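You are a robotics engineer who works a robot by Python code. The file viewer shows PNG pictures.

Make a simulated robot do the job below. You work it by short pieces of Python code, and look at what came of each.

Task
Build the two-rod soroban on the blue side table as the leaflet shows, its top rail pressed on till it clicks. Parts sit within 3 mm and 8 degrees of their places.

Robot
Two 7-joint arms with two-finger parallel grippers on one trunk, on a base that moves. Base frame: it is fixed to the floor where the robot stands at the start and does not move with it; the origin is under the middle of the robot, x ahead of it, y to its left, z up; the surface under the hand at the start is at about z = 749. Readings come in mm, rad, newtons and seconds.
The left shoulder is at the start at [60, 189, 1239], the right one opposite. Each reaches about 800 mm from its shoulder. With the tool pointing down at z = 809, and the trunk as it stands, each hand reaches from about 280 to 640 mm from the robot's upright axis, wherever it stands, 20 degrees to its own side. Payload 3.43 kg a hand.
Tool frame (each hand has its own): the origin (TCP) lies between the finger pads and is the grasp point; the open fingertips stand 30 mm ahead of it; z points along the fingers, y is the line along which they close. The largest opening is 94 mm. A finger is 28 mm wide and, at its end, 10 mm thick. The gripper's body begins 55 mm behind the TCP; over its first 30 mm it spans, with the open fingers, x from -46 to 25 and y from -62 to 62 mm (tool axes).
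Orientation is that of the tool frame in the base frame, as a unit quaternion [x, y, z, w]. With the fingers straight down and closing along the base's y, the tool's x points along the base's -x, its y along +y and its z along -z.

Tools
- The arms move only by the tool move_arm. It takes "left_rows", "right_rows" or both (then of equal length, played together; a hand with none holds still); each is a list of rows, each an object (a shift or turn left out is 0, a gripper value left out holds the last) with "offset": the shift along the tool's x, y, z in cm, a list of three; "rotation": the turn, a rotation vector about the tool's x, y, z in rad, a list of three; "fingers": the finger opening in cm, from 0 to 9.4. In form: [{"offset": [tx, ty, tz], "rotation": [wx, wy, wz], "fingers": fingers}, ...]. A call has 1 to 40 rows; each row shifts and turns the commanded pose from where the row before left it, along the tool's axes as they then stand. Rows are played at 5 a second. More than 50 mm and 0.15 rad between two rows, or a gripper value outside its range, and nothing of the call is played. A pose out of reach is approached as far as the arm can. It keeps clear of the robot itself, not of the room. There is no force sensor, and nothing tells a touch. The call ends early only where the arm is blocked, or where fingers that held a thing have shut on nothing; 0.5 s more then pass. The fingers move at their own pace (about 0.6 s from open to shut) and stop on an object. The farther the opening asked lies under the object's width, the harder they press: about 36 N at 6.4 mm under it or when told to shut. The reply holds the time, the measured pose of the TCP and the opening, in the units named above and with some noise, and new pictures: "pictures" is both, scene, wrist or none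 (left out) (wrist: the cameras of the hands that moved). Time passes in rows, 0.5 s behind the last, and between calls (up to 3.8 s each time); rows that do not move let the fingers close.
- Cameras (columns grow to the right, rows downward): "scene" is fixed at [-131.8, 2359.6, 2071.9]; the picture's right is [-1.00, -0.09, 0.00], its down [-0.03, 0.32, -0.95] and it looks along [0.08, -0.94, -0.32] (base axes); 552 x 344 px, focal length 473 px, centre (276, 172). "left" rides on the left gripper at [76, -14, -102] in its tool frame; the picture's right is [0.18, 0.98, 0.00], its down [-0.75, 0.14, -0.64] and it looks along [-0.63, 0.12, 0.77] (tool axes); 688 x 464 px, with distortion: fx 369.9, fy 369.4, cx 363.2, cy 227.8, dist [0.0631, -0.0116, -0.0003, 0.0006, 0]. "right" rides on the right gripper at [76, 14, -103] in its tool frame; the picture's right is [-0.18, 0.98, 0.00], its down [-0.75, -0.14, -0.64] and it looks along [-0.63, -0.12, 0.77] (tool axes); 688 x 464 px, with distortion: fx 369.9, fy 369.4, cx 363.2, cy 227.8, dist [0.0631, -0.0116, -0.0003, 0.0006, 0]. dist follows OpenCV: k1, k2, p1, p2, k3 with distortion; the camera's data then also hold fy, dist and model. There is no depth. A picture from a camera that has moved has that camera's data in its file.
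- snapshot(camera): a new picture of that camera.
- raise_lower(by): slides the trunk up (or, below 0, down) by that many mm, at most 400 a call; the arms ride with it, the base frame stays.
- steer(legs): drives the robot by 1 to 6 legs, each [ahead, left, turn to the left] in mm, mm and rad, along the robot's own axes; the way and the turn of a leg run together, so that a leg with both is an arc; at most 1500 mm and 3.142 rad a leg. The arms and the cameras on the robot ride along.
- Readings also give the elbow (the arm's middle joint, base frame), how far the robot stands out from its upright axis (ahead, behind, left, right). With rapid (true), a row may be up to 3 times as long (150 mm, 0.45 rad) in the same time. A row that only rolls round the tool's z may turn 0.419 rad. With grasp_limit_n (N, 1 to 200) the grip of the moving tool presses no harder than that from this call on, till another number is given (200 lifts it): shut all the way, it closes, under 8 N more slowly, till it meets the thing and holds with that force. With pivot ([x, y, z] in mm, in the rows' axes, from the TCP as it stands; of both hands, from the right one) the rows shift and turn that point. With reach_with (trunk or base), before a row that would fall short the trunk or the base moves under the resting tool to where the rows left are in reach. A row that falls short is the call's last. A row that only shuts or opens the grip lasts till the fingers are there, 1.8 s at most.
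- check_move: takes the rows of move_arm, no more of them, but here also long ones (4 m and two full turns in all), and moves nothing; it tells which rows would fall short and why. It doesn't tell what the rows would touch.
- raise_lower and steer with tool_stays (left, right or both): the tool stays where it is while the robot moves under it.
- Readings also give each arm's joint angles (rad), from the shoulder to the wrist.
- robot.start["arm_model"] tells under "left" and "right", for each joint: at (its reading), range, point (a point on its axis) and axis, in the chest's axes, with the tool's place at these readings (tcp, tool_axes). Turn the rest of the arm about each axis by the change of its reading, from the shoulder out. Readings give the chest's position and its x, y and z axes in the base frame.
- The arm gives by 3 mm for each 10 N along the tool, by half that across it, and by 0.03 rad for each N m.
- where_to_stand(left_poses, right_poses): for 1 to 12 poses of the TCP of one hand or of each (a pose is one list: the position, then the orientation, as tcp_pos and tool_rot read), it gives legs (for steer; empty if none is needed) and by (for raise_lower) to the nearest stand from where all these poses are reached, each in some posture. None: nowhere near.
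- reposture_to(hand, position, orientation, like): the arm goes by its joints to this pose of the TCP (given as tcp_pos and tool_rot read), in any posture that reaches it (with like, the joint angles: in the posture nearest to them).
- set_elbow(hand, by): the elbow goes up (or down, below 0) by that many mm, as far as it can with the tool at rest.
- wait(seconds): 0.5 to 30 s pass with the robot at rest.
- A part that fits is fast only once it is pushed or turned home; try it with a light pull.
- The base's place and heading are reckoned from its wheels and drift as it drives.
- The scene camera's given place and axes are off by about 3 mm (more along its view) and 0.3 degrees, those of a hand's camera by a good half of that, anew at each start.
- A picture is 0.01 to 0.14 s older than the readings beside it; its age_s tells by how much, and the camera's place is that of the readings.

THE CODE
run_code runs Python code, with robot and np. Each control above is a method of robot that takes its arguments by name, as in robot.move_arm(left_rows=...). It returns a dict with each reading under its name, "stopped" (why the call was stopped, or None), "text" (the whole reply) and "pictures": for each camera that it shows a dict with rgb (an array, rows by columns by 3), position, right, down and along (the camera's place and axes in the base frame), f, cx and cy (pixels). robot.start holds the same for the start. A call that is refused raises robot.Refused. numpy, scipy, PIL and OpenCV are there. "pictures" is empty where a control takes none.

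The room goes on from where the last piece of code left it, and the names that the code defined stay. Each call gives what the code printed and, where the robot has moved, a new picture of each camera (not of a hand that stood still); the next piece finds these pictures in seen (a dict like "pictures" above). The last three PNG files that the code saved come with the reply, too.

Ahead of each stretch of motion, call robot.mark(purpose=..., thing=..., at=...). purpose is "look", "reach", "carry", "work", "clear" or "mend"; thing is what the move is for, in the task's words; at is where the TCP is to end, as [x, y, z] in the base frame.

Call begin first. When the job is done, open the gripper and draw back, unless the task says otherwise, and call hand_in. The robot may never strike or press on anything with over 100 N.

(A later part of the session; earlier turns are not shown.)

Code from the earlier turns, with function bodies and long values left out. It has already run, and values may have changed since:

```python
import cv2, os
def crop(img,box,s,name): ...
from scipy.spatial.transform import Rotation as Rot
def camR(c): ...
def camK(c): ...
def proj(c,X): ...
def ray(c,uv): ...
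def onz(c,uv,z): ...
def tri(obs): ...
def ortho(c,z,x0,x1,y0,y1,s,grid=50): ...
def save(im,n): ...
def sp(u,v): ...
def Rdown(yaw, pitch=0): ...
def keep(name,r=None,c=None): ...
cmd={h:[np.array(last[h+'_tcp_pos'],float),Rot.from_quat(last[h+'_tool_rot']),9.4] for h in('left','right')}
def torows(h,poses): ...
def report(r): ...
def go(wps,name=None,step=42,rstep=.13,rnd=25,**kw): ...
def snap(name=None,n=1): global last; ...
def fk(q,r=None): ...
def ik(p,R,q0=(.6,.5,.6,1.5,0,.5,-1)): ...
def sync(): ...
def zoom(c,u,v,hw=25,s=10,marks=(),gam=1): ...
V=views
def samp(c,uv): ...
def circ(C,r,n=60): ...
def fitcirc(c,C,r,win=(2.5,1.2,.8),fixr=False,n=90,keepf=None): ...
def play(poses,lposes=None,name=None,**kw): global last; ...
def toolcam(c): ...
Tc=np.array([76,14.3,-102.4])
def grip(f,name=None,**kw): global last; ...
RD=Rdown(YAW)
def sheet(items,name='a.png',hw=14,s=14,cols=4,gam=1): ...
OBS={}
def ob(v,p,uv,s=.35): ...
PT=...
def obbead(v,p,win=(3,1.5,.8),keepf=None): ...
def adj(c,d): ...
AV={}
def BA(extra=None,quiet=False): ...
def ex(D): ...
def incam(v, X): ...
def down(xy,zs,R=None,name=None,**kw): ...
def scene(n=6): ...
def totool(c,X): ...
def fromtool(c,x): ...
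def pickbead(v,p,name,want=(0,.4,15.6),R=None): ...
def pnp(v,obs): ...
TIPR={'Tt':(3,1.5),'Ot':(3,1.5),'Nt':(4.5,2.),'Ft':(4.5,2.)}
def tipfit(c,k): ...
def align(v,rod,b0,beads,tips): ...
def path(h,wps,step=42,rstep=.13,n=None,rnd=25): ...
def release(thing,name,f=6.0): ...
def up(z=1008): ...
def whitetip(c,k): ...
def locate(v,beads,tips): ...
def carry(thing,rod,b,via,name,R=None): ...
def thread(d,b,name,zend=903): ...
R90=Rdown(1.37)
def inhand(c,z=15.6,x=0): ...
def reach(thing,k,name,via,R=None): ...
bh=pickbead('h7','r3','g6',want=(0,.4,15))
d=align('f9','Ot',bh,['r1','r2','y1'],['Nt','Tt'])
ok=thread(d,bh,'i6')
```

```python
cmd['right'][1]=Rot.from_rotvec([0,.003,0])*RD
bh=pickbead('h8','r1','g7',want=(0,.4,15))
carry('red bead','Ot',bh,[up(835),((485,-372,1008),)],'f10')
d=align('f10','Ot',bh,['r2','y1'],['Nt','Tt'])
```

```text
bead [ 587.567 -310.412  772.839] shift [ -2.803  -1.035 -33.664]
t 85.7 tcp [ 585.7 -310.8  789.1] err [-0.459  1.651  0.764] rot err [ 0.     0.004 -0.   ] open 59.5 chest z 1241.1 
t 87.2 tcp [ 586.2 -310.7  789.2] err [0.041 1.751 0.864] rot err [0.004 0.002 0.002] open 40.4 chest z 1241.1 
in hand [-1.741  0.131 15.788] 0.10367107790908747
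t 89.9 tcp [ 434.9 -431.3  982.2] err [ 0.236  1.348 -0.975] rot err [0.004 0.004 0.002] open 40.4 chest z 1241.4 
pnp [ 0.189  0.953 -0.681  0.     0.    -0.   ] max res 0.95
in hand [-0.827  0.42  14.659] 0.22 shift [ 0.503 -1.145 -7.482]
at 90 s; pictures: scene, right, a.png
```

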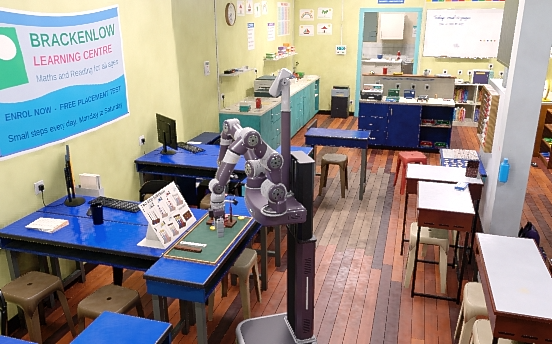

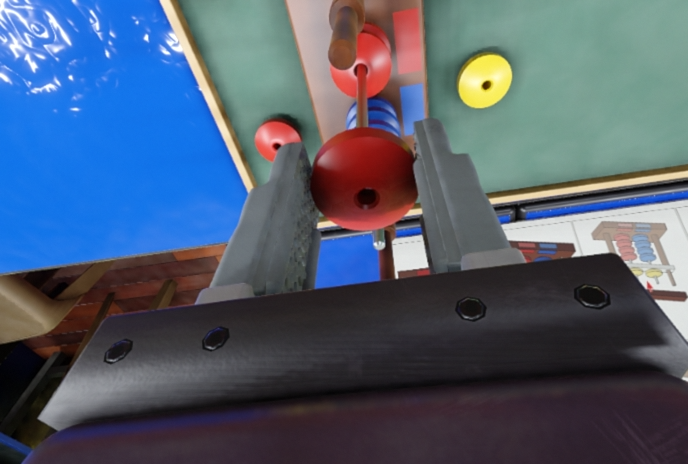

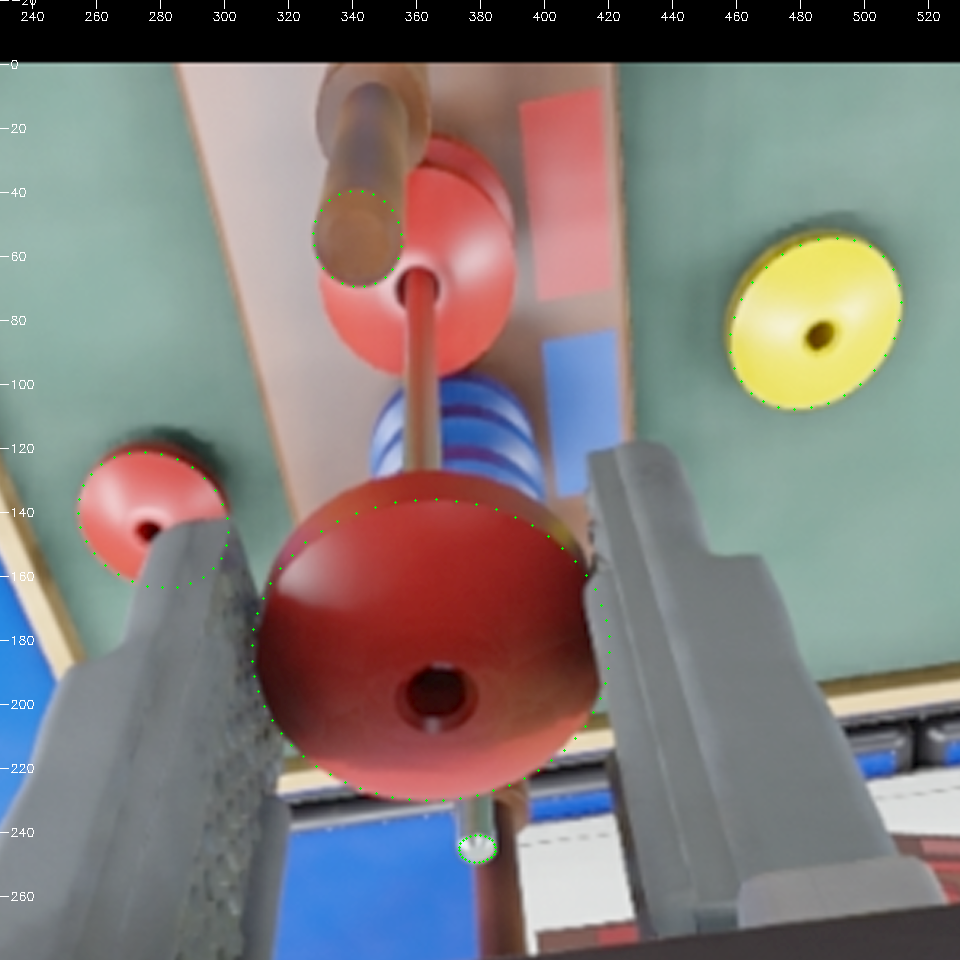

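```python
d[0]=0
ok=thread(d,bh,'i7');print(ok)
save(V['i7']['rgb'],'a.png')
assert ok
release('red bead','o7');save(V['o7']['rgb'],'b.png')
cmd['right'][1]=Rot.from_rotvec([.002,.003,0])*RD
robot.mark(purpose='reach',thing='red bead',at=[482.5,-534,788])
go([up(),((478,-528,1003),Rdown(.55)),((482,-536,865),R90),((482,-536,822),)],name='h9',rstep=.14)
obbead('h9','r2')
```

```text
t 91.9 tcp [ 435.3 -433.9  901.8] err [ 0.636 -0.336 -1.2  ] rot err [0.006 0.003 0.002] open 40.4 chest z 1241.5 
bead after [-1.645  0.871 15.788] 0.10410966517205544
True
t 92.5 tcp [ 435.5 -434.3  902.1] err [ 0.836 -0.736 -0.9  ] rot err [0.002 0.002 0.002] open 59.7 chest z 1241.5 
t 96.3 tcp [ 482.6 -536.3  823.2] err [ 0.6 -0.3  1.2] rot err [ 0.004 -0.002  0.001] open 59.7 chest z 1242.5 
h9 r2 [ 482.703 -537.276  772.865] 20.94 0.05
at 96 s; pictures: scene, right, a.png, b.png
```

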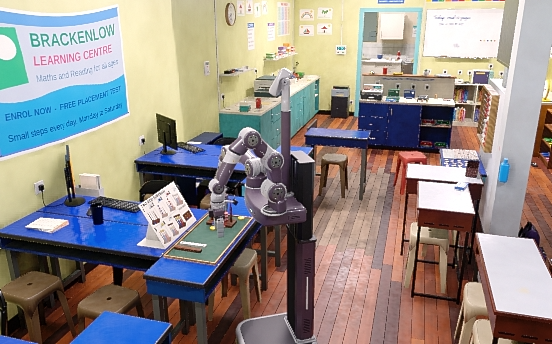

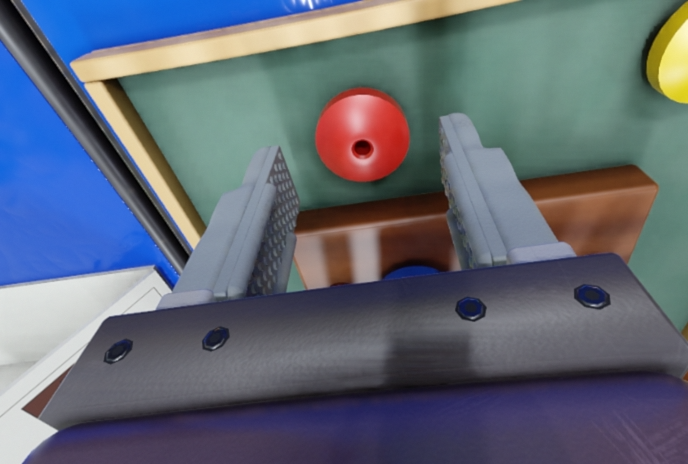

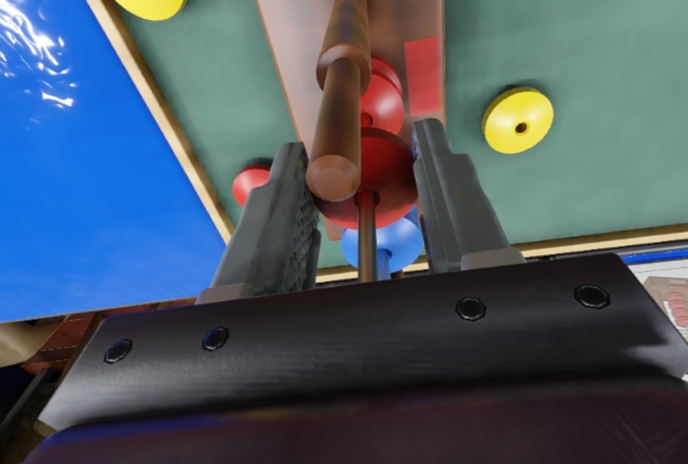

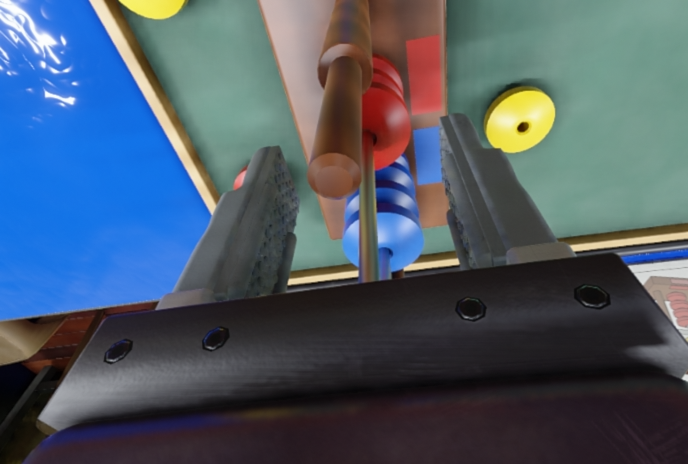

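```python
bh=pickbead('h9','r2','g8',want=(0,.4,15),R=R90)
robot.mark(purpose='carry',thing='red bead',at=[436,-433,903])
go([up(865),((478,-530,1018),Rdown(.8))],name='s1',rstep=.14)
save(cv2.resize(V['s1']['rgb'][:320],None,fx=2.2,fy=2.2,interpolation=cv2.INTER_CUBIC),'b.png')
carry('red bead','Ot',bh,[],'f11')
d=align('f11','Ot',bh,['y1'],['Nt','Tt'])
```

```text
bead [ 482.7   -537.273  772.865] shift [  0.621  -0.663 -34.437]
t 97.3 tcp [ 484.2 -536.7  787.6] err [ 1.579 -0.037  0.037] rot err [ 0.004 -0.002  0.001] open 59.7 chest z 1242.5 
t 98.7 tcp [ 483.7 -536.6  787.9] err [1.079 0.063 0.337] rot err [-0.    -0.003 -0.002] open 41.3 chest z 1242.5 
in hand [ 0.5    0.146 14.971] 0.1077785405946603
t 100.7 tcp [ 480.3 -530.3 1019.1] err [ 2.3 -0.3  1.1] rot err [-0.004 -0.006 -0.001] open 40.8 chest z 1242.5 
t 103.0 tcp [ 436.2 -433.   981.7] err [-0.658  0.108 -0.658] rot err [-0.    -0.004  0.004] open 40.8 chest z 1242.5 
pnp [ 0.074 -0.037 -0.342 -0.     0.     0.   ] max res 0.47
in hand [ 0.643  0.776 14.55 ] 0.13 shift [ 0.022 -2.042 -5.771]
at 103 s; pictures: scene, right, b.png, a.png
```

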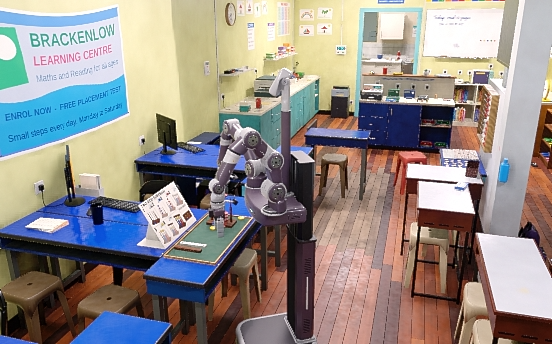

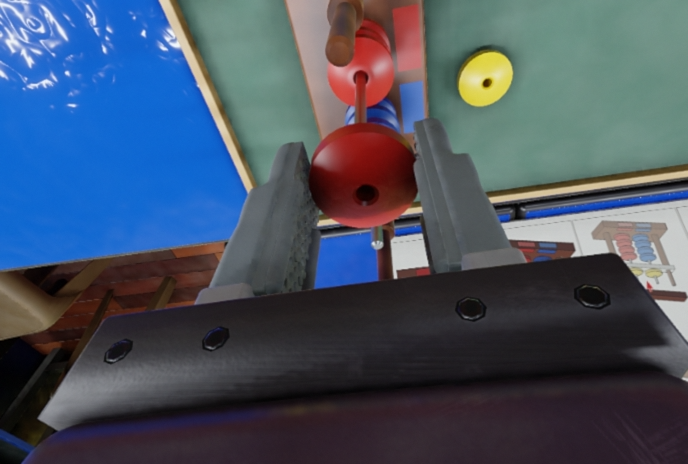

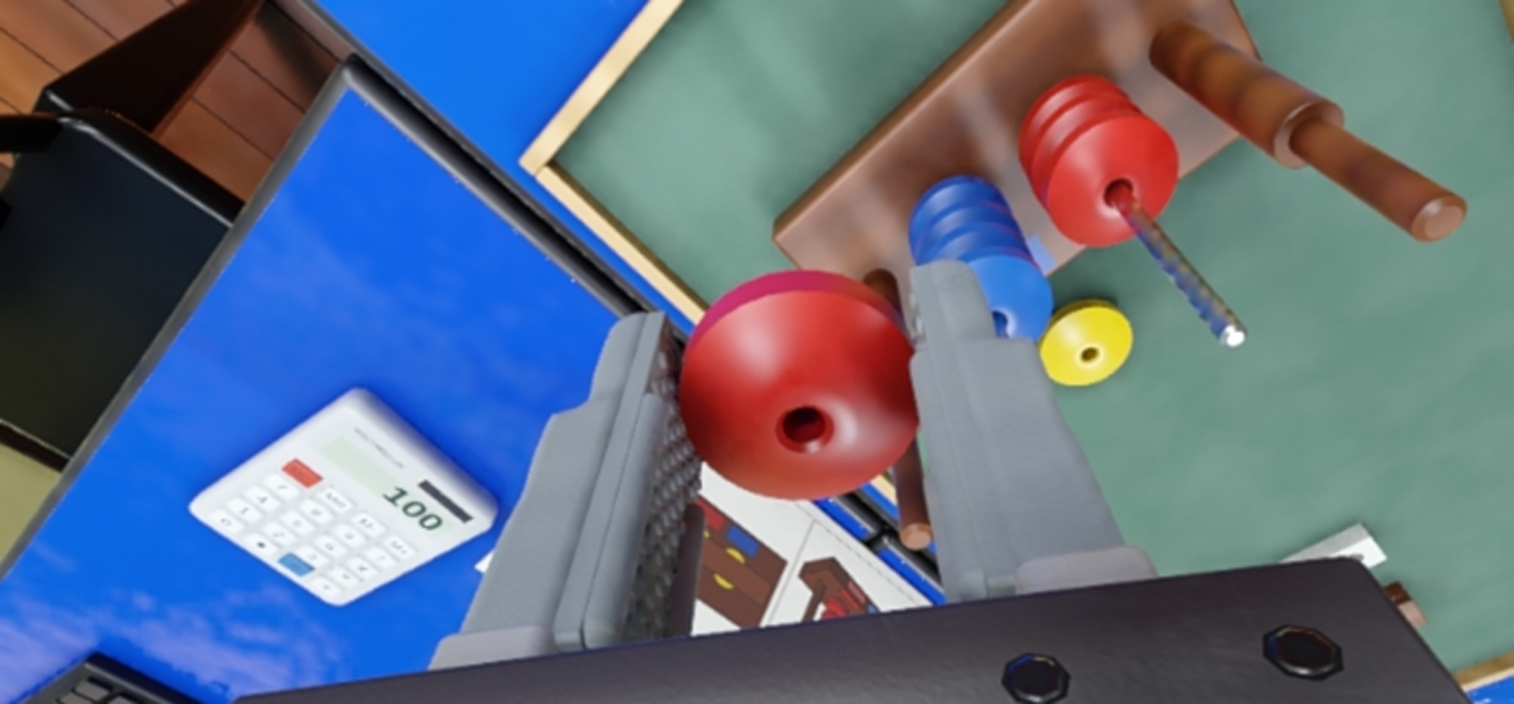

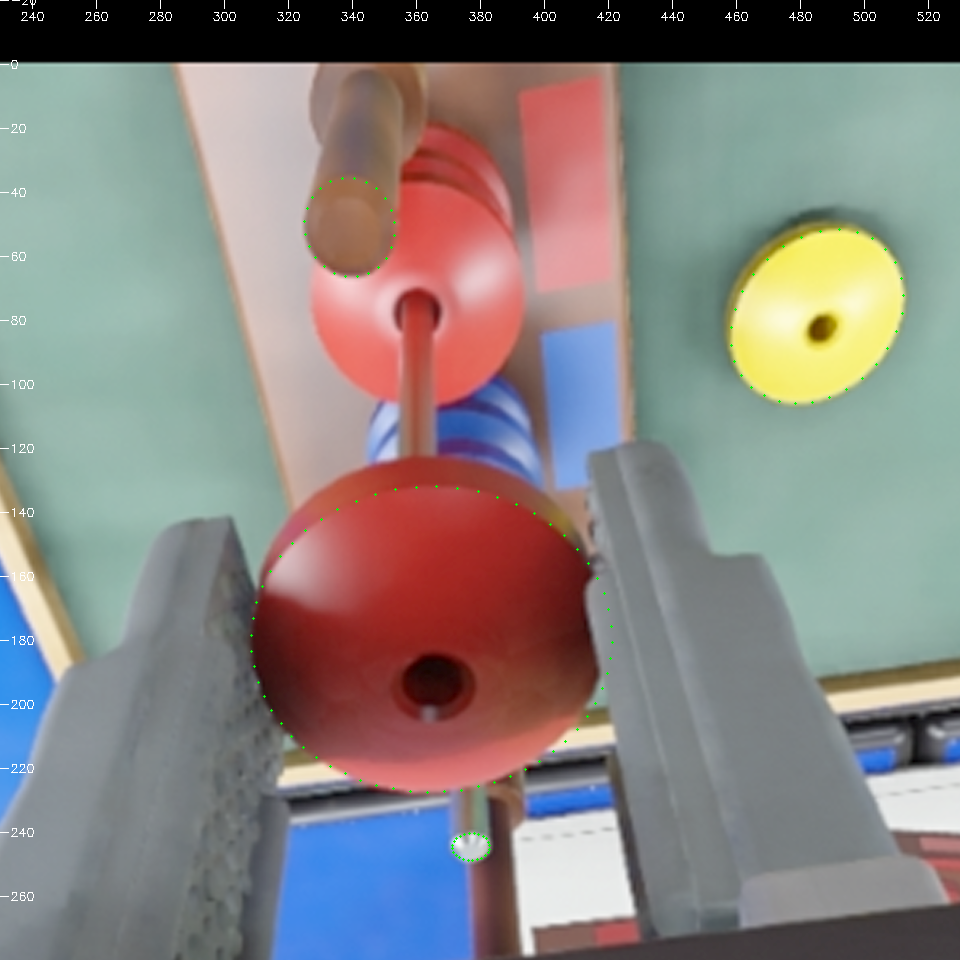

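```python
ok=thread(d*.9,bh,'i8');print(ok)
save(V['i8']['rgb'],'a.png')
assert ok
release('red bead','o8');save(V['o8']['rgb'],'b.png')
robot.mark(purpose='reach',thing='white beam',at=[576.5,-129,788])
go([up(),((455,-375,1005),),((530,-175,905),RD,4.6)],name='w1')
save(ortho(V['w1'],770,480,700,-180,-20,5,grid=20),'c.png')
```

```text
t 105.0 tcp [ 436.7 -433.4  901. ] err [-0.174  1.178 -2.   ] rot err [ 0.002 -0.002  0.004] open 40.8 chest z 1242.5 
bead after [ 0.596  0.747 14.971] 0.09785371519429731
True
t 105.5 tcp [ 438.  -431.9  902.5] err [ 1.126  2.678 -0.5  ] rot err [ 0.  0. -0.] open 60.0 chest z 1242.7 
t 108.7 tcp [ 530.5 -174.9  906.2] err [0.5 0.1 1.2] rot err [-0.002  0.    -0.004] open 45.9 chest z 1242.8
at 109 s; pictures: scene, right, a.png, b.png, c.png
```

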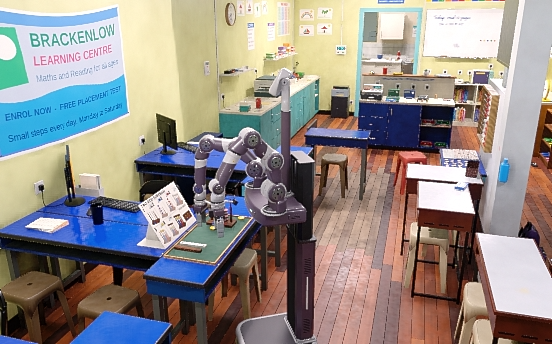

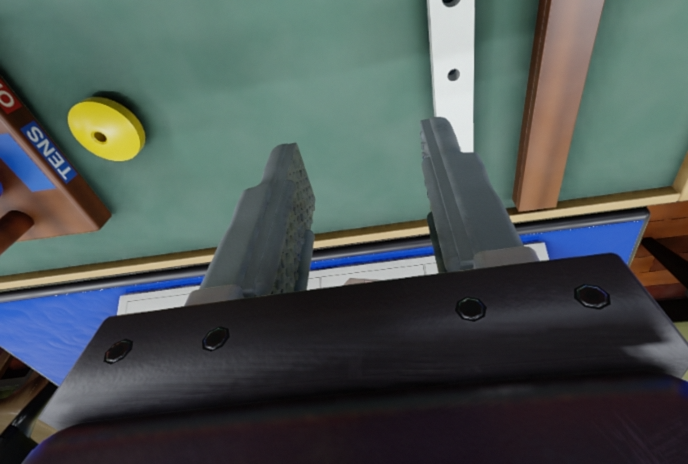

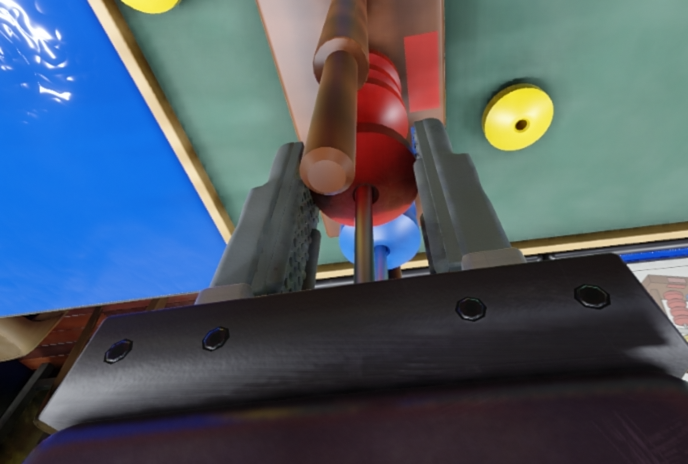

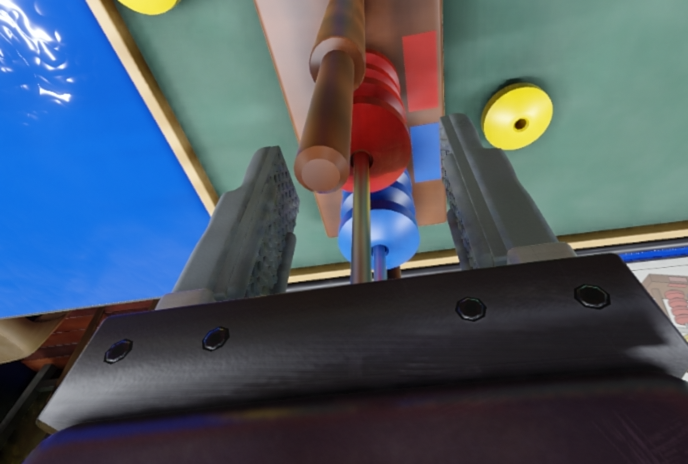

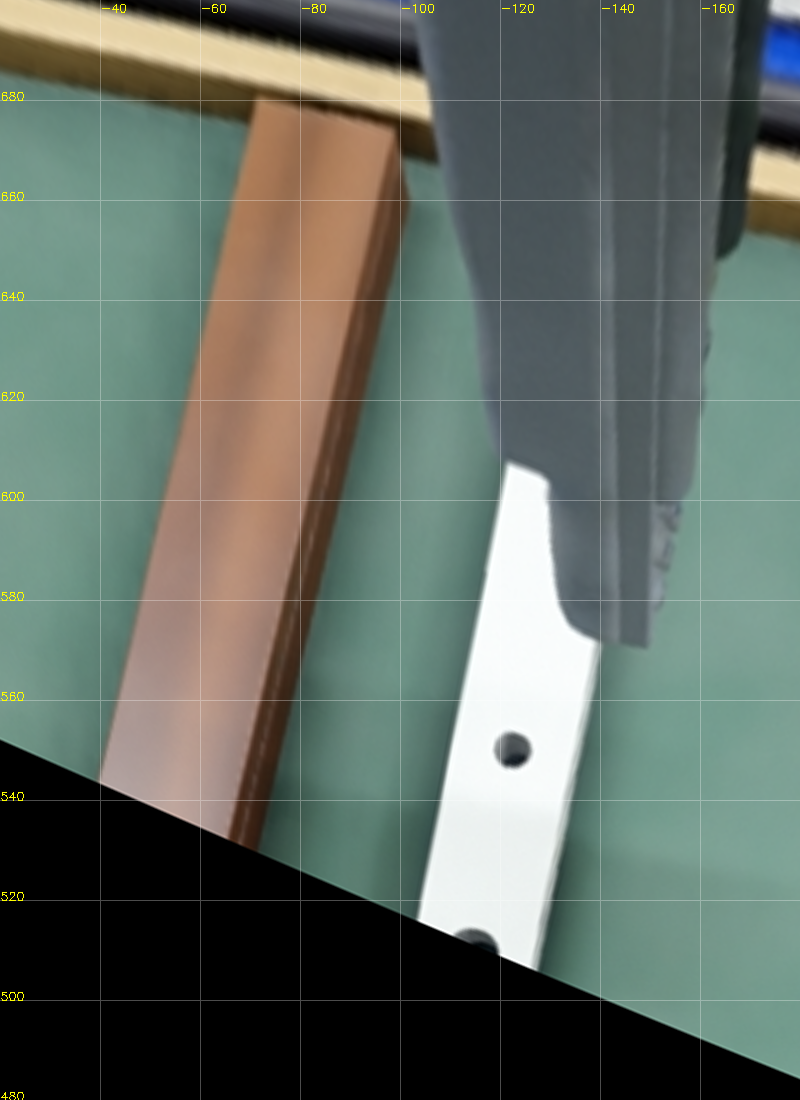

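```python
PT['h2']=np.array([550.8,-123.5,770]);PT['h1']=np.array([509.5,-115.3,770])
for v,p,r0 in [('w1','h2',3.65),('h7','h2',3.65),('h7','h3',3.65),('v1','h1',5.4),('v1','h2',3.65),('h6','h4',5.4),('w1','h1',5.4)]:
    C,r,e=fitcirc(V[v],PT[p],r0,win=(2.5,1.5,.8));print(v,p,C,round(r,2),round(e,2))
    if abs(r-r0)<.4: ob(v,p,proj(V[v],C),.4)
obbead('w1','y1');obbead('s1','y1');obbead('h9','y2')
for v in('o5','o8'): obbead(v,'y1');obbead(v,'y2')
obbead('o5','r1')
RC={'RfL':(679,-72,772.5),'RfR':(673,-100,772.5),'RnL':(515,-39,772.5),'RnR':(509,-66,772.5)}
it=[(v,proj(V[v],RC[k])) for v,k in [('w1','RfL'),('w1','RfR'),('h6','RfL'),('h6','RfR'),('v4','RfL'),('v4','RfR'),('h4','RnL'),('h4','RnR'),('v1','RnR')]]
it+=[(v,proj(V[v],PT[k])) for v,k in [('s1','Nt'),('s1','Ot'),('s1','Ft'),('f4','Ft'),('f5','Ft'),('o5','Nt'),('o8','Nt')]]
sheet(it,hw=18,s=10)
```

```text
w1 h2 [ 550.092 -122.412  770.   ] 3.55 0.07
h7 h2 [ 549.017 -123.568  770.   ] 3.66 0.04
h7 h3 [ 599.546 -133.757  770.029] 3.62 0.05
v1 h1 [ 507.594 -116.952  770.   ] 5.25 0.06
v1 h2 [ 548.663 -125.226  770.   ] 3.4 0.1
h6 h4 [ 642.521 -143.479  769.755] 5.52 0.03
w1 h1 [ 509.02 -114.3   770.  ] 5.34 0.04
w1 y1 [ 499.543 -349.045  772.842] 21.15 0.05
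s1 y1 [ 501.046 -351.201  772.842] 21.16 0.08
h9 y2 [ 346.183 -520.776  772.838] 20.84 0.03
o5 y1 [ 498.27  -350.398  772.842] 21.04 0.05
o5 y2 [ 343.513 -517.668  772.838] 21.81 0.04
o8 y1 [ 499.427 -351.22   772.842] 21.13 0.06
o8 y2 [ 344.45  -519.14   772.838] 21.39 0.03
o5 r1 [ 587.398 -312.222  772.839] 21.02 0.11
at 109 s; pictures: a.png
```

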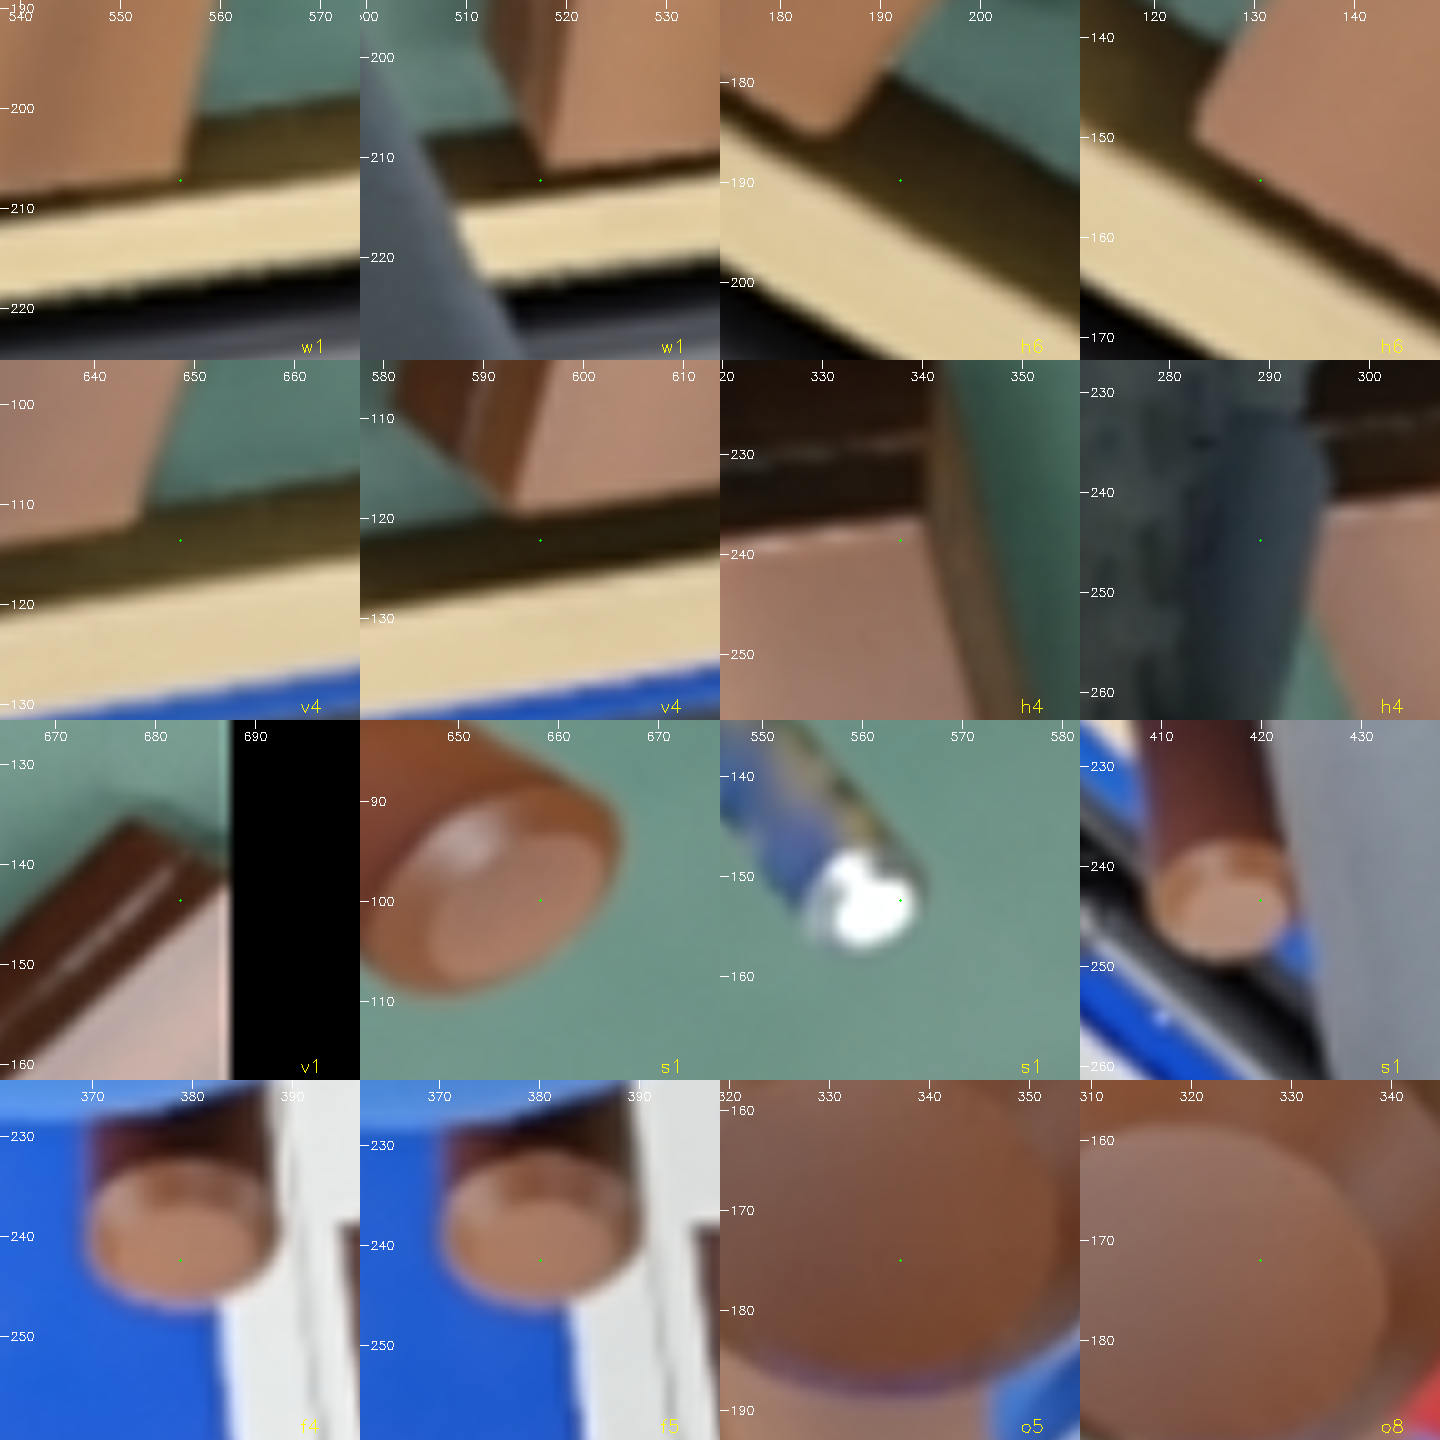

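```python
import time
for k in [('o5','y2'),('o8','y2'),('f6','Ft'),('f8','Nt')]: OBS.pop(k,None)
PT['RfL']=np.array(RC['RfL'],float);PT['RfR']=np.array(RC['RfR'],float)
for v,p,uv in [('w1','RfL',(556,206.3)),('w1','RfR',(517.8,211.3)),('h6','RfL',(184.6,186)),('h6','RfR',(123.2,150)),('v4','RfL',(644.2,111.5)),('v4','RfR',(593,119.9)),('s1','Nt',(655.8,100.5)),('s1','Ot',(561.2,153.6)),('s1','Ft',(417.3,244.9)),('f4','Ft',(379.1,241.6)),('f5','Ft',(380,240.4))]: ob(v,p,uv,.4)
for v,uv in[('o5',(335,171)),('o8',(321,175.5))]:
    C,r,e=fitcirc(V[v],onz(V[v],uv,947.5),3.3,win=(.5,.3));print(C,r,e);ob(v,'Nt',proj(V[v],C),.6)
def ex(D):
    zs=np.array([D[k][2] for k in D if k[0] in 'rby' and len(k)==2]);hz=np.array([D[k][2] for k in('h1','h2','h3','h4')])
    return np.r_[(D['Tt']-D['Tb'])[:2]/.2,(zs-zs.mean())/.2,(D['Tt'][2]-D['Ot'][2])/.1,(D['Nt'][2]-D['Ft'][2])/.1,(hz-hz.mean())/.1]
t0=time.time();mount=BA(ex,quiet=True);print(time.time()-t0)
for ks in(['Nt','Ot','Tt','Ft'],['h1','h2','h3','h4']):
    A=np.array([PT[k] for k in ks]);D=np.diff(A,axis=0);print(np.linalg.norm(D[:,:2],axis=1),np.arctan2(D[:,1],D[:,0]),np.arctan2(*(A[3]-A[0])[[1,0]]),A.mean(0))
print('RnL',onz(AV['h4'],(340,236.2),PT['RfL'][2]),'bottom',onz(AV['v4'],(581,109),756),onz(AV['v1'],(677.3,135.3),756))
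print({v:round(float(max(np.abs(proj(AV[v],PT[k[1]])-OBS[k][0]).max() for k in OBS if k[0]==v)),1) for v in AV})
```

```text
[ 395.201 -424.487  947.5  ] 3.623994380837501 0.07394347758713993
[ 396.131 -425.526  947.5  ] 3.431451316828952 0.02314915756734348
mount [-1.436 -0.312 -0.068 -0.002 -0.001 -0.   ] rms 0.4380427467418817
Ft [ 528.953 -453.602  948.029]; Nt [ 396.596 -424.575  948.015]; Ot [ 437.761 -433.379  944.727]; RfL [677.531 -73.972 774.747]; RfR [ 671.6   -101.051  774.662]; Tb [ 488.378 -444.653  782.027]; Tt [ 488.509 -444.602  944.734]; b1 [ 610.374 -222.754  772.567]; b2 [ 338.918 -419.255  772.575]; b3 [467.416   0.811 772.573]; b4 [542.698  23.03  772.607]; h1 [ 510.412 -115.266  769.69 ]; h2 [ 551.574 -123.534  769.684]; h3 [ 602.557 -133.797  769.685]; h4 [ 643.612 -142.022  769.706]; r1 [ 590.161 -311.44   772.507]; r2 [ 483.52  -534.601  772.559]; r3 [ 545.627 -218.802  772.559]; r4 [615.598  -8.901 772.576]; y1 [ 500.479 -349.924  772.607]; y2 [ 346.344 -517.977  772.603]; 
13.348196268081665
[42.096 51.974 41.434] [-0.211 -0.218 -0.219] -0.21589032995853474 [ 462.955 -439.04   946.376]
[41.983 52.006 41.87 ] [-0.198 -0.199 -0.198] -0.19823424387735555 [ 577.039 -128.655  769.691]
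RnL [513.971 -35.484 774.747] bottom [672.992 -99.986 756.   ] [509.632 -60.287 756.   ]
{'f1': 0.9, 'f2': 0.2, 'g1': 0.1, 'v1': 0.2, 'v4': 0.2, 'v5': 0.1, 'h2': 0.1, 'h3': 0.0, 'i1': 0.2, 'o1': 0.1, 'f4': 0.3, 'f5': 0.2, 'f6': 0.2, 'f7': 0.5, 'f8': 0.1, 'f9': 0.3, 'f10': 0.3, 'f11': 0.3, 'h4': 0.1, 'h5': 0.1, 'h6': 0.1, 'h7': 0.1, 'h8': 0.0, 'h9': 0.0, 'o5': 0.0, 'o8': 0.1, 's1': 0.4, 'w1': 0.2}
at 109 s; pictures: none, as the robot has not moved
```

```python
print(tri([(AV['s1'],(251.5,73.5)),(AV['h9'],(118.5,79)),(AV['f1'],(195,177))]))
for v,z0 in(('o1',797),('f6',818),('f7',838)):
    c=AV[v];C,r,e=fitcirc(c,np.r_[PT['Tt'][:2],z0],21,win=(2.5,1.2,.8));print(v,c['position']+(C-c['position'])*21.05/r,e)
def vert(c,uv,xy):
    v=ray(c,uv);t=np.linalg.norm(np.array(xy)[:2]-c['position'][:2])/np.linalg.norm(v[:2]);return c['position']+t*v
a=onz(AV['v1'],(637.3,119.5),769.7);print(a,vert(AV['v1'],(631,114),a))
print(vert(AV['v4'],(581,109),PT['RfR']))
sheet([('s1',(251.5,73.5)),('h9',(118.5,79)),('f1',(195,177)),('g1',(552,208))])
```

```text
(array([ 571.507, -594.123,  763.003]), [array([ 0.2, -1. ]), array([-5.7,  1.5]), array([ 0.3, -1.3])])
o1 [ 488.809 -444.592  796.241] 0.05099870127925321
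f6 [ 489.156 -444.389  817.973] 0.1243467246742398
f7 [ 489.426 -445.048  839.451] 0.08889473543739612
[ 494.819 -124.743  769.7  ] [ 494.231 -124.518  757.073]
[ 671.529 -100.942  758.412]
at 109 s; pictures: a.png
```

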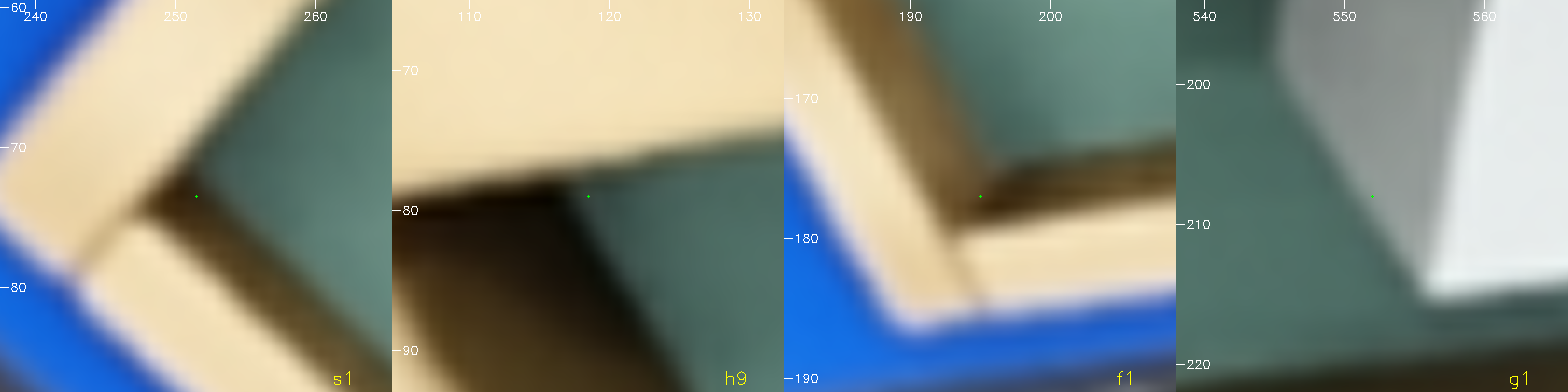

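```python
RB=Rdown(-.198)
go([((575,-129,840),RB),((576,-128.7,812),)],name='w2')
HR={'h1':5.4,'h2':3.65,'h3':3.65,'h4':5.4}
def locbeam(v,ks):
    c=V[v];obs=[]
    for k in ks:
        C,r,e=fitcirc(c,PT[k]-[1.5,0,0],HR[k],win=(2.5,1.5,.8));print(k,C,round(r,2),round(e,2));obs.append((PT[k],proj(c,C),.3))
    return pnp(v,obs)
c=locbeam('w2',['h2','h3','h4'])
BC=np.mean([PT[k] for k in HR],0)
A=np.array([totool(c,PT[k]) for k in HR]);print(A,A.mean(0),(A[3]-A[0])/136)
```

```text
t 110.3 tcp [ 576.7 -126.6  815.5] err [0.7 2.1 3.5] rot err [-0.003 -0.006 -0.   ] open 45.9 chest z 1242.8 
h2 [ 548.342 -122.896  769.684] 3.65 0.01
h3 [ 599.075 -132.922  769.685] 3.64 0.05
h4 [ 640.017 -140.976  769.706] 5.37 0.04
pnp [ 1.31  -0.229  0.264 -0.    -0.001 -0.002] max res 0.65
[[ 68.287  -0.991  45.609]
 [ 26.304  -1.08   45.871]
 [-25.701  -1.212  46.187]
 [-67.571  -1.281  46.421]] [ 0.33  -1.141 46.022] [-0.999 -0.002  0.006]
at 110 s; pictures: scene, right
```

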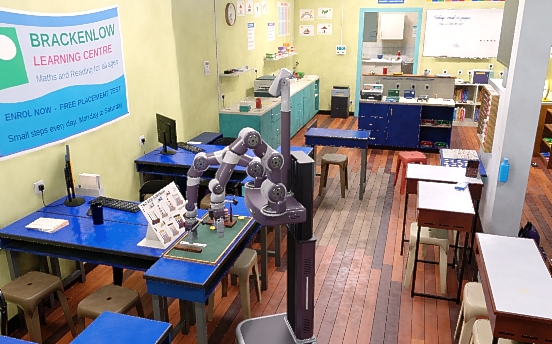

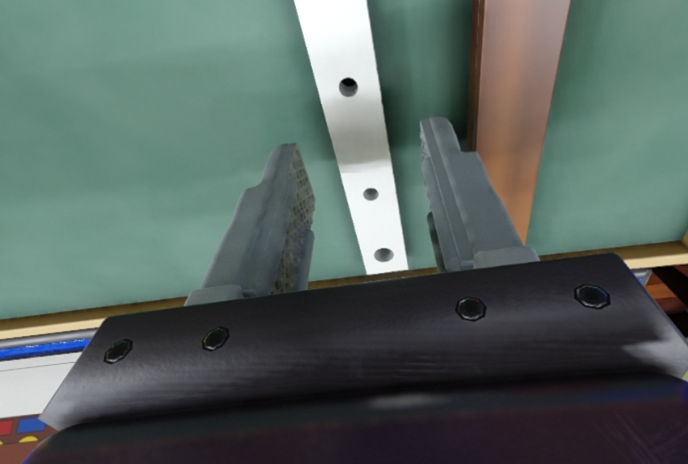

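```python
go([((576.6,-129.8,788.3),)])
grip(0,name='g9',grasp_limit_n=30)
def beamhand(v):
    T=toolcam(V[v]);out=[]
    for x in(27.4,-24.6):
        C,r,e=fitcirc(T,(x,.3,20),3.65,win=(2.5,1.5,.8,.4));out.append(proj(T,C));print(C,round(r,2),round(e,2))
    a,b=onz(T,out[0],20),onz(T,out[1],20);s=52/np.linalg.norm(a-b);a=Tc+(a-Tc)*s;b=Tc+(b-Tc)*s
    print('holes in hand',a,b);return a,b
ha,hb=beamhand('g9')
```

```text
t 111.2 tcp [ 576.5 -130.1  789.4] err [-0.1 -0.3  1.1] rot err [-0.003 -0.006 -0.   ] open 45.9 chest z 1242.8 
t 112.3 tcp [ 576.4 -129.8  789.2] err [-0.2 -0.   0.9] rot err [-0.004 -0.002  0.004] open 23.0 chest z 1242.8 
[27.551  0.407 20.   ] 3.68 0.04
[-24.191   0.389  20.   ] 3.64 0.03
holes in hand [27.31   0.338 20.609] [-24.69    0.32   20.609]
at 112 s; pictures: scene, right
```

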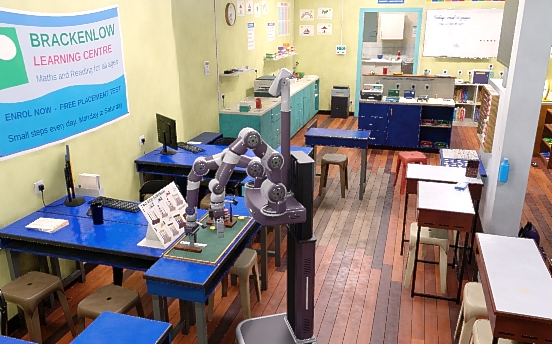

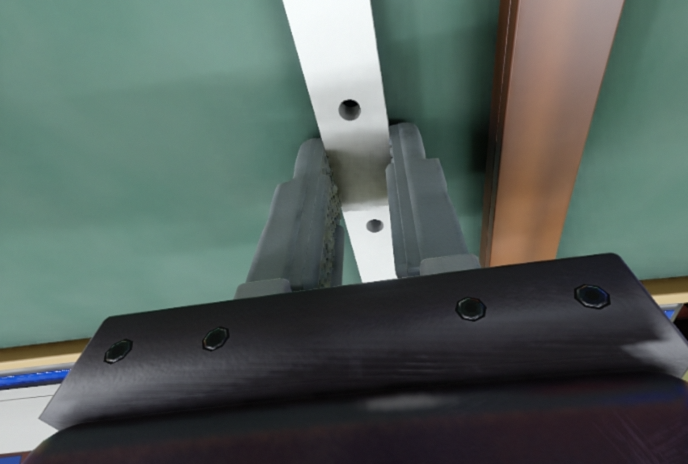

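```python
FY=-.216;RF=Rdown(FY)
FC=np.mean([PT[k] for k in('Nt','Ot','Tt','Ft')],0)
cmd['right'][1]=Rot.from_rotvec([-.002,-.001,.001])*RB
robot.mark(purpose='carry',thing='white beam',at=[462.8,-439.2,920])
go([up(835),((480,-362,1012),RF),((462.5,-439.2,1012),),((462.5,-439.2,987),)],name='w3',rnd=20)
ha,hb=beamhand('w3')
```

```text
t 115.9 tcp [ 462.6 -436.6  985.5] err [ 0.1  2.6 -1.5] rot err [ 0.001 -0.006 -0.   ] open 23.0 chest z 1244.3 
[27.542  0.434 20.   ] 3.7 0.04
[-24.261   0.379  20.   ] 3.63 0.03
holes in hand [27.359  0.382 20.463] [-24.641   0.326  20.463]
at 116 s; pictures: scene, right
```

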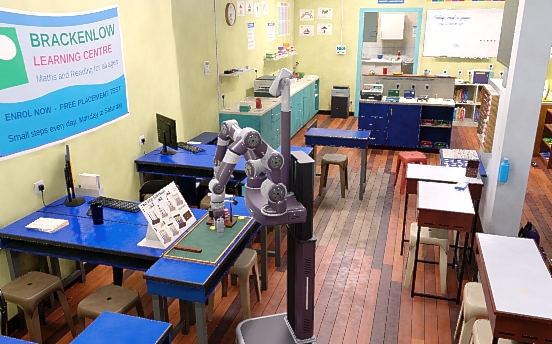

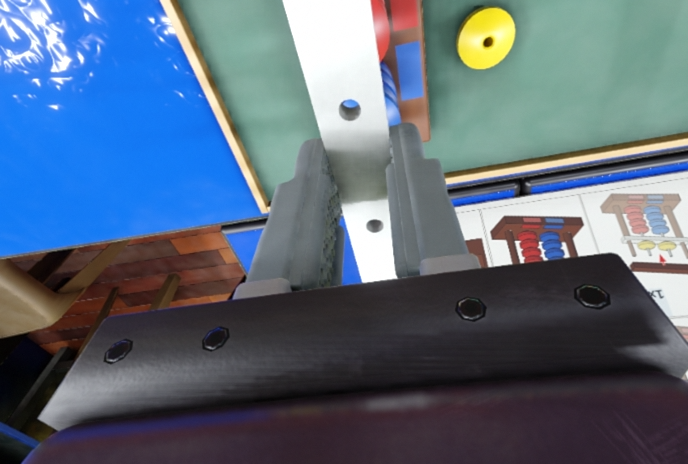

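```python
from scipy.sparse import lil_matrix
def ngray(c):
    g=c['rgb'].astype(np.float32)@np.array([.45,.4,.15],np.float32);g=np.log(g+12)
    g=g-cv2.GaussianBlur(g,(0,0),12);return np.clip(128+110*g,0,255).astype(np.uint8)
MASK=np.zeros((464,688),np.uint8)
cv2.fillPoly(MASK,[np.array([(8,235),(232,200),(222,240),(190,280),(100,300),(60,345),(8,380)]),np.array([(452,6),(680,6),(680,300),(630,240),(525,243),(485,150),(452,110)]),np.array([(394,6),(452,6),(452,106),(402,106)])],255)
REF=['f4','f5','f6','f7','f8','f9','f10','f11','f2','i1']
def finepose(v,beads=('y1',),tips=(),refs=None):
    refs=refs or REF
    c=V[v];c0=adj(c,np.r_[c['rot'].apply(mount[:3]),c['rot'].apply(mount[3:])])
    g=ngray(c);p0=cv2.goodFeaturesToTrack(g,140,.02,7,mask=MASK,blockSize=5).reshape(-1,2)
    tr={}
    U,W=np.meshgrid(np.arange(688.),np.arange(464.));rays=ray(c0,np.c_[U.ravel(),W.ravel()])
    floor=(p0[:,0]<235)&(p0[:,1]>258-.15*p0[:,0])
    for r in refs:
        a=AV[r];gr=ngray(a);res=np.full((len(p0),2),np.nan)
        for z,sel in((770,~floor),(0,floor)):
            if not sel.any(): continue
            X=c0['position']+rays*((z-c0['position'][2])/rays[:,2])[:,None]
            m=proj(a,X).reshape(464,688,2).astype(np.float32);w=cv2.remap(gr,m[...,0],m[...,1],cv2.INTER_CUBIC)
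            p=p0[sel].reshape(-1,1,2)
            q,st,_=cv2.calcOpticalFlowPyrLK(g,w,p,None,winSize=(11,11),maxLevel=2,criteria=(3,50,.001));q=q.reshape(-1,2)
            uv=proj(a,onz(c0,q,z))
            for j,i in enumerate(np.where(sel)[0]):
                if not st[j] or not(6<uv[j,0]<680 and 6<uv[j,1]<455): continue
                A=cv2.getRectSubPix(g,(11,11),tuple(map(float,p0[i]))).ravel();B=cv2.getRectSubPix(w,(11,11),tuple(map(float,q[j]))).ravel()
                if B.std()>0 and np.corrcoef(A,B)[0,1]>.93: res[i]=uv[j]
        tr[r]=res
    vs=[v]+list(refs);cams=[c0]+[AV[r] for r in refs];tr[v]=p0.astype(float)
    X0=[];ids=[]
    for i in range(len(p0)):
        o=[(cm,tr[w][i]) for w,cm in zip(vs,cams) if np.isfinite(tr[w][i,0])]
        if len(o)>=min(7,len(vs)):
            X,e=tri(o)
            if np.nanmax(np.abs(e))<2.5 and X[2]<900 and np.isfinite(e).all(): X0.append(X);ids.append(i)
    X0=np.array(X0);UV=np.array([tr[w][ids] for w in vs]);okm=np.isfinite(UV[...,0])
    for p in beads:
        C,r,e=fitcirc(c0,PT[p],21,win=(3,1.5,.8));ob(v,p,proj(c0,C),.25)
    fixed=[[k for k in OBS if k[0]==w] for w in vs];nv=len(vs)
    def f(x):
        X=x[6*nv:].reshape(-1,3);o=[]
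        for i in range(nv):
            d=x[6*i:6*i+6];cm=adj(cams[i],d);o.append(d/np.r_[[.7]*3,[.002]*3])
            if fixed[i]: o.append(((proj(cm,[PT[k[1]] for k in fixed[i]])-[OBS[k][0] for k in fixed[i]])/np.array([[OBS[k][1]] for k in fixed[i]])).ravel())
            o.append(((proj(cm,X[okm[i]])-UV[i][okm[i]])/.25).ravel())
        return np.concatenate(o)
    x0=np.r_[np.zeros(6*nv),X0.ravel()];Sp=np.zeros((len(f(x0)),len(x0)),bool);k=0
    for i in range(nv):
        n=6+2*len(fixed[i]);Sp[k:k+n+2*okm[i].sum(),6*i:6*i+6]=1;k+=n
        for j in np.where(okm[i])[0]: Sp[k:k+2,6*nv+3*j:6*nv+3*j+3]=1;k+=2
    x=x0.copy();groups=[np.arange(k,6*nv,6) for k in range(6)]+[np.arange(6*nv+k,len(x),3) for k in range(3)]
    for it in range(12):
        r0=f(x);J=np.zeros(Sp.shape)
        for gi,gp in enumerate(groups):
            h=1e-6 if gi in(3,4,5) else 1e-3;y=x.copy();y[gp]+=h;J[:,gp]=((f(y)-r0)/h)[:,None]*Sp[:,gp]
        w=1/(1+(r0/2)**2);H=J.T@(J*w[:,None]);x-=np.linalg.solve(H+1e-7*np.eye(len(x)),J.T@(w*r0))
    AV[v]=adj(c0,x[:6]);print(len(ids),'pts,',(X0[:,2]<500).sum(),'floor; d',x[:6],'sd',np.sqrt(np.diag(np.linalg.inv(H))[:3]),'med res',np.median(abs(r0)).round(2))
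    return AV[v]
def beamerr(v):
    c=finepose(v);a,b=fromtool(c,ha),fromtool(c,hb);d=FC-(a+b)/2;u=(b-a)/52
    print('shift',d[:2],'dyaw',FY-np.arctan2(u[1],u[0]),'slope',u[2],'bottom z',(a+b)[2]/2-12);return d,FY-np.arctan2(u[1],u[0])
d,dy=beamerr('w3')
```

```text
25 pts, 10 floor; d [ 0.058 -0.97  -0.711 -0.001  0.001 -0.   ] sd [0.272 0.181 0.38 ] med res 0.27
shift [ 0.352 -1.872] dyaw 0.0008866240055726837 slope 0.0076402074013646355 bottom z 953.4381958223739
at 116 s; pictures: none, as the robot has not moved
```

```python
xy=cmd['right'][0][:2]+d[:2]*.9
down(xy,[984.5,983.3],name='w4')
d,dy=beamerr('w4')
```

```text
t 116.7 tcp [ 463.4 -438.7  982.2] err [ 0.583  2.184 -1.1  ] rot err [-0.001 -0.008 -0.   ] open 23.0 chest z 1244.3 
31 pts, 13 floor; d [-0.253 -0.434 -0.099 -0.     0.     0.001] sd [0.262 0.17  0.348] med res 0.31
shift [-0.21   1.211] dyaw 0.00024846122799057624 slope 0.008017584091576806 bottom z 950.3774221809073
at 117 s; pictures: scene, right
```

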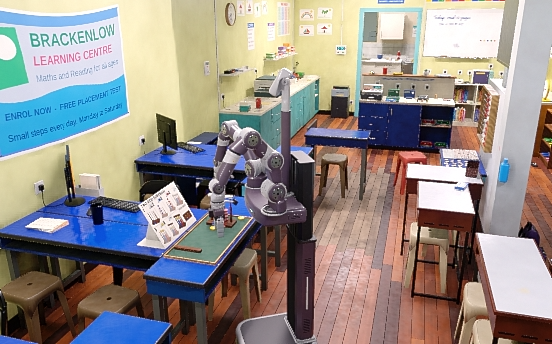

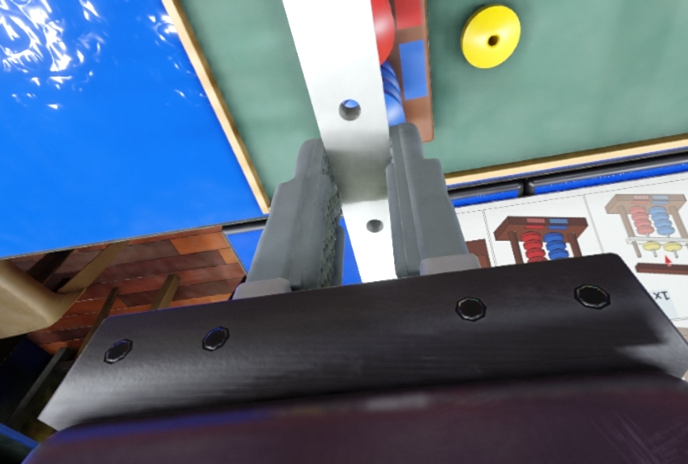

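```python
xy=cmd['right'][0][:2]+d[:2]*.6
down(xy,[982.5,980.5,977.5,973.5,968],name='w5')
beamhand('w5');d,dy=beamerr('w5')
save(zoom(V['w5'],360,165,90,5),'a.png')
```

```text
t 118.1 tcp [ 460.7 -438.7  967.2] err [-1.991  1.458 -0.8  ] rot err [ 0.001 -0.006  0.002] open 23.0 chest z 1244.3 
[27.533  0.489 20.   ] 3.69 0.04
[-24.191   0.412  20.   ] 3.67 0.03
holes in hand [27.275  0.415 20.653] [-24.725   0.338  20.653]
27 pts, 13 floor; d [-0.39   0.01  -0.193  0.    -0.001  0.001] sd [0.247 0.166 0.335] med res 0.28
shift [0.466 0.738] dyaw 0.001679413957425574 slope 0.007809030845097508 bottom z 935.1498067336914
at 118 s; pictures: scene, right, a.png
```

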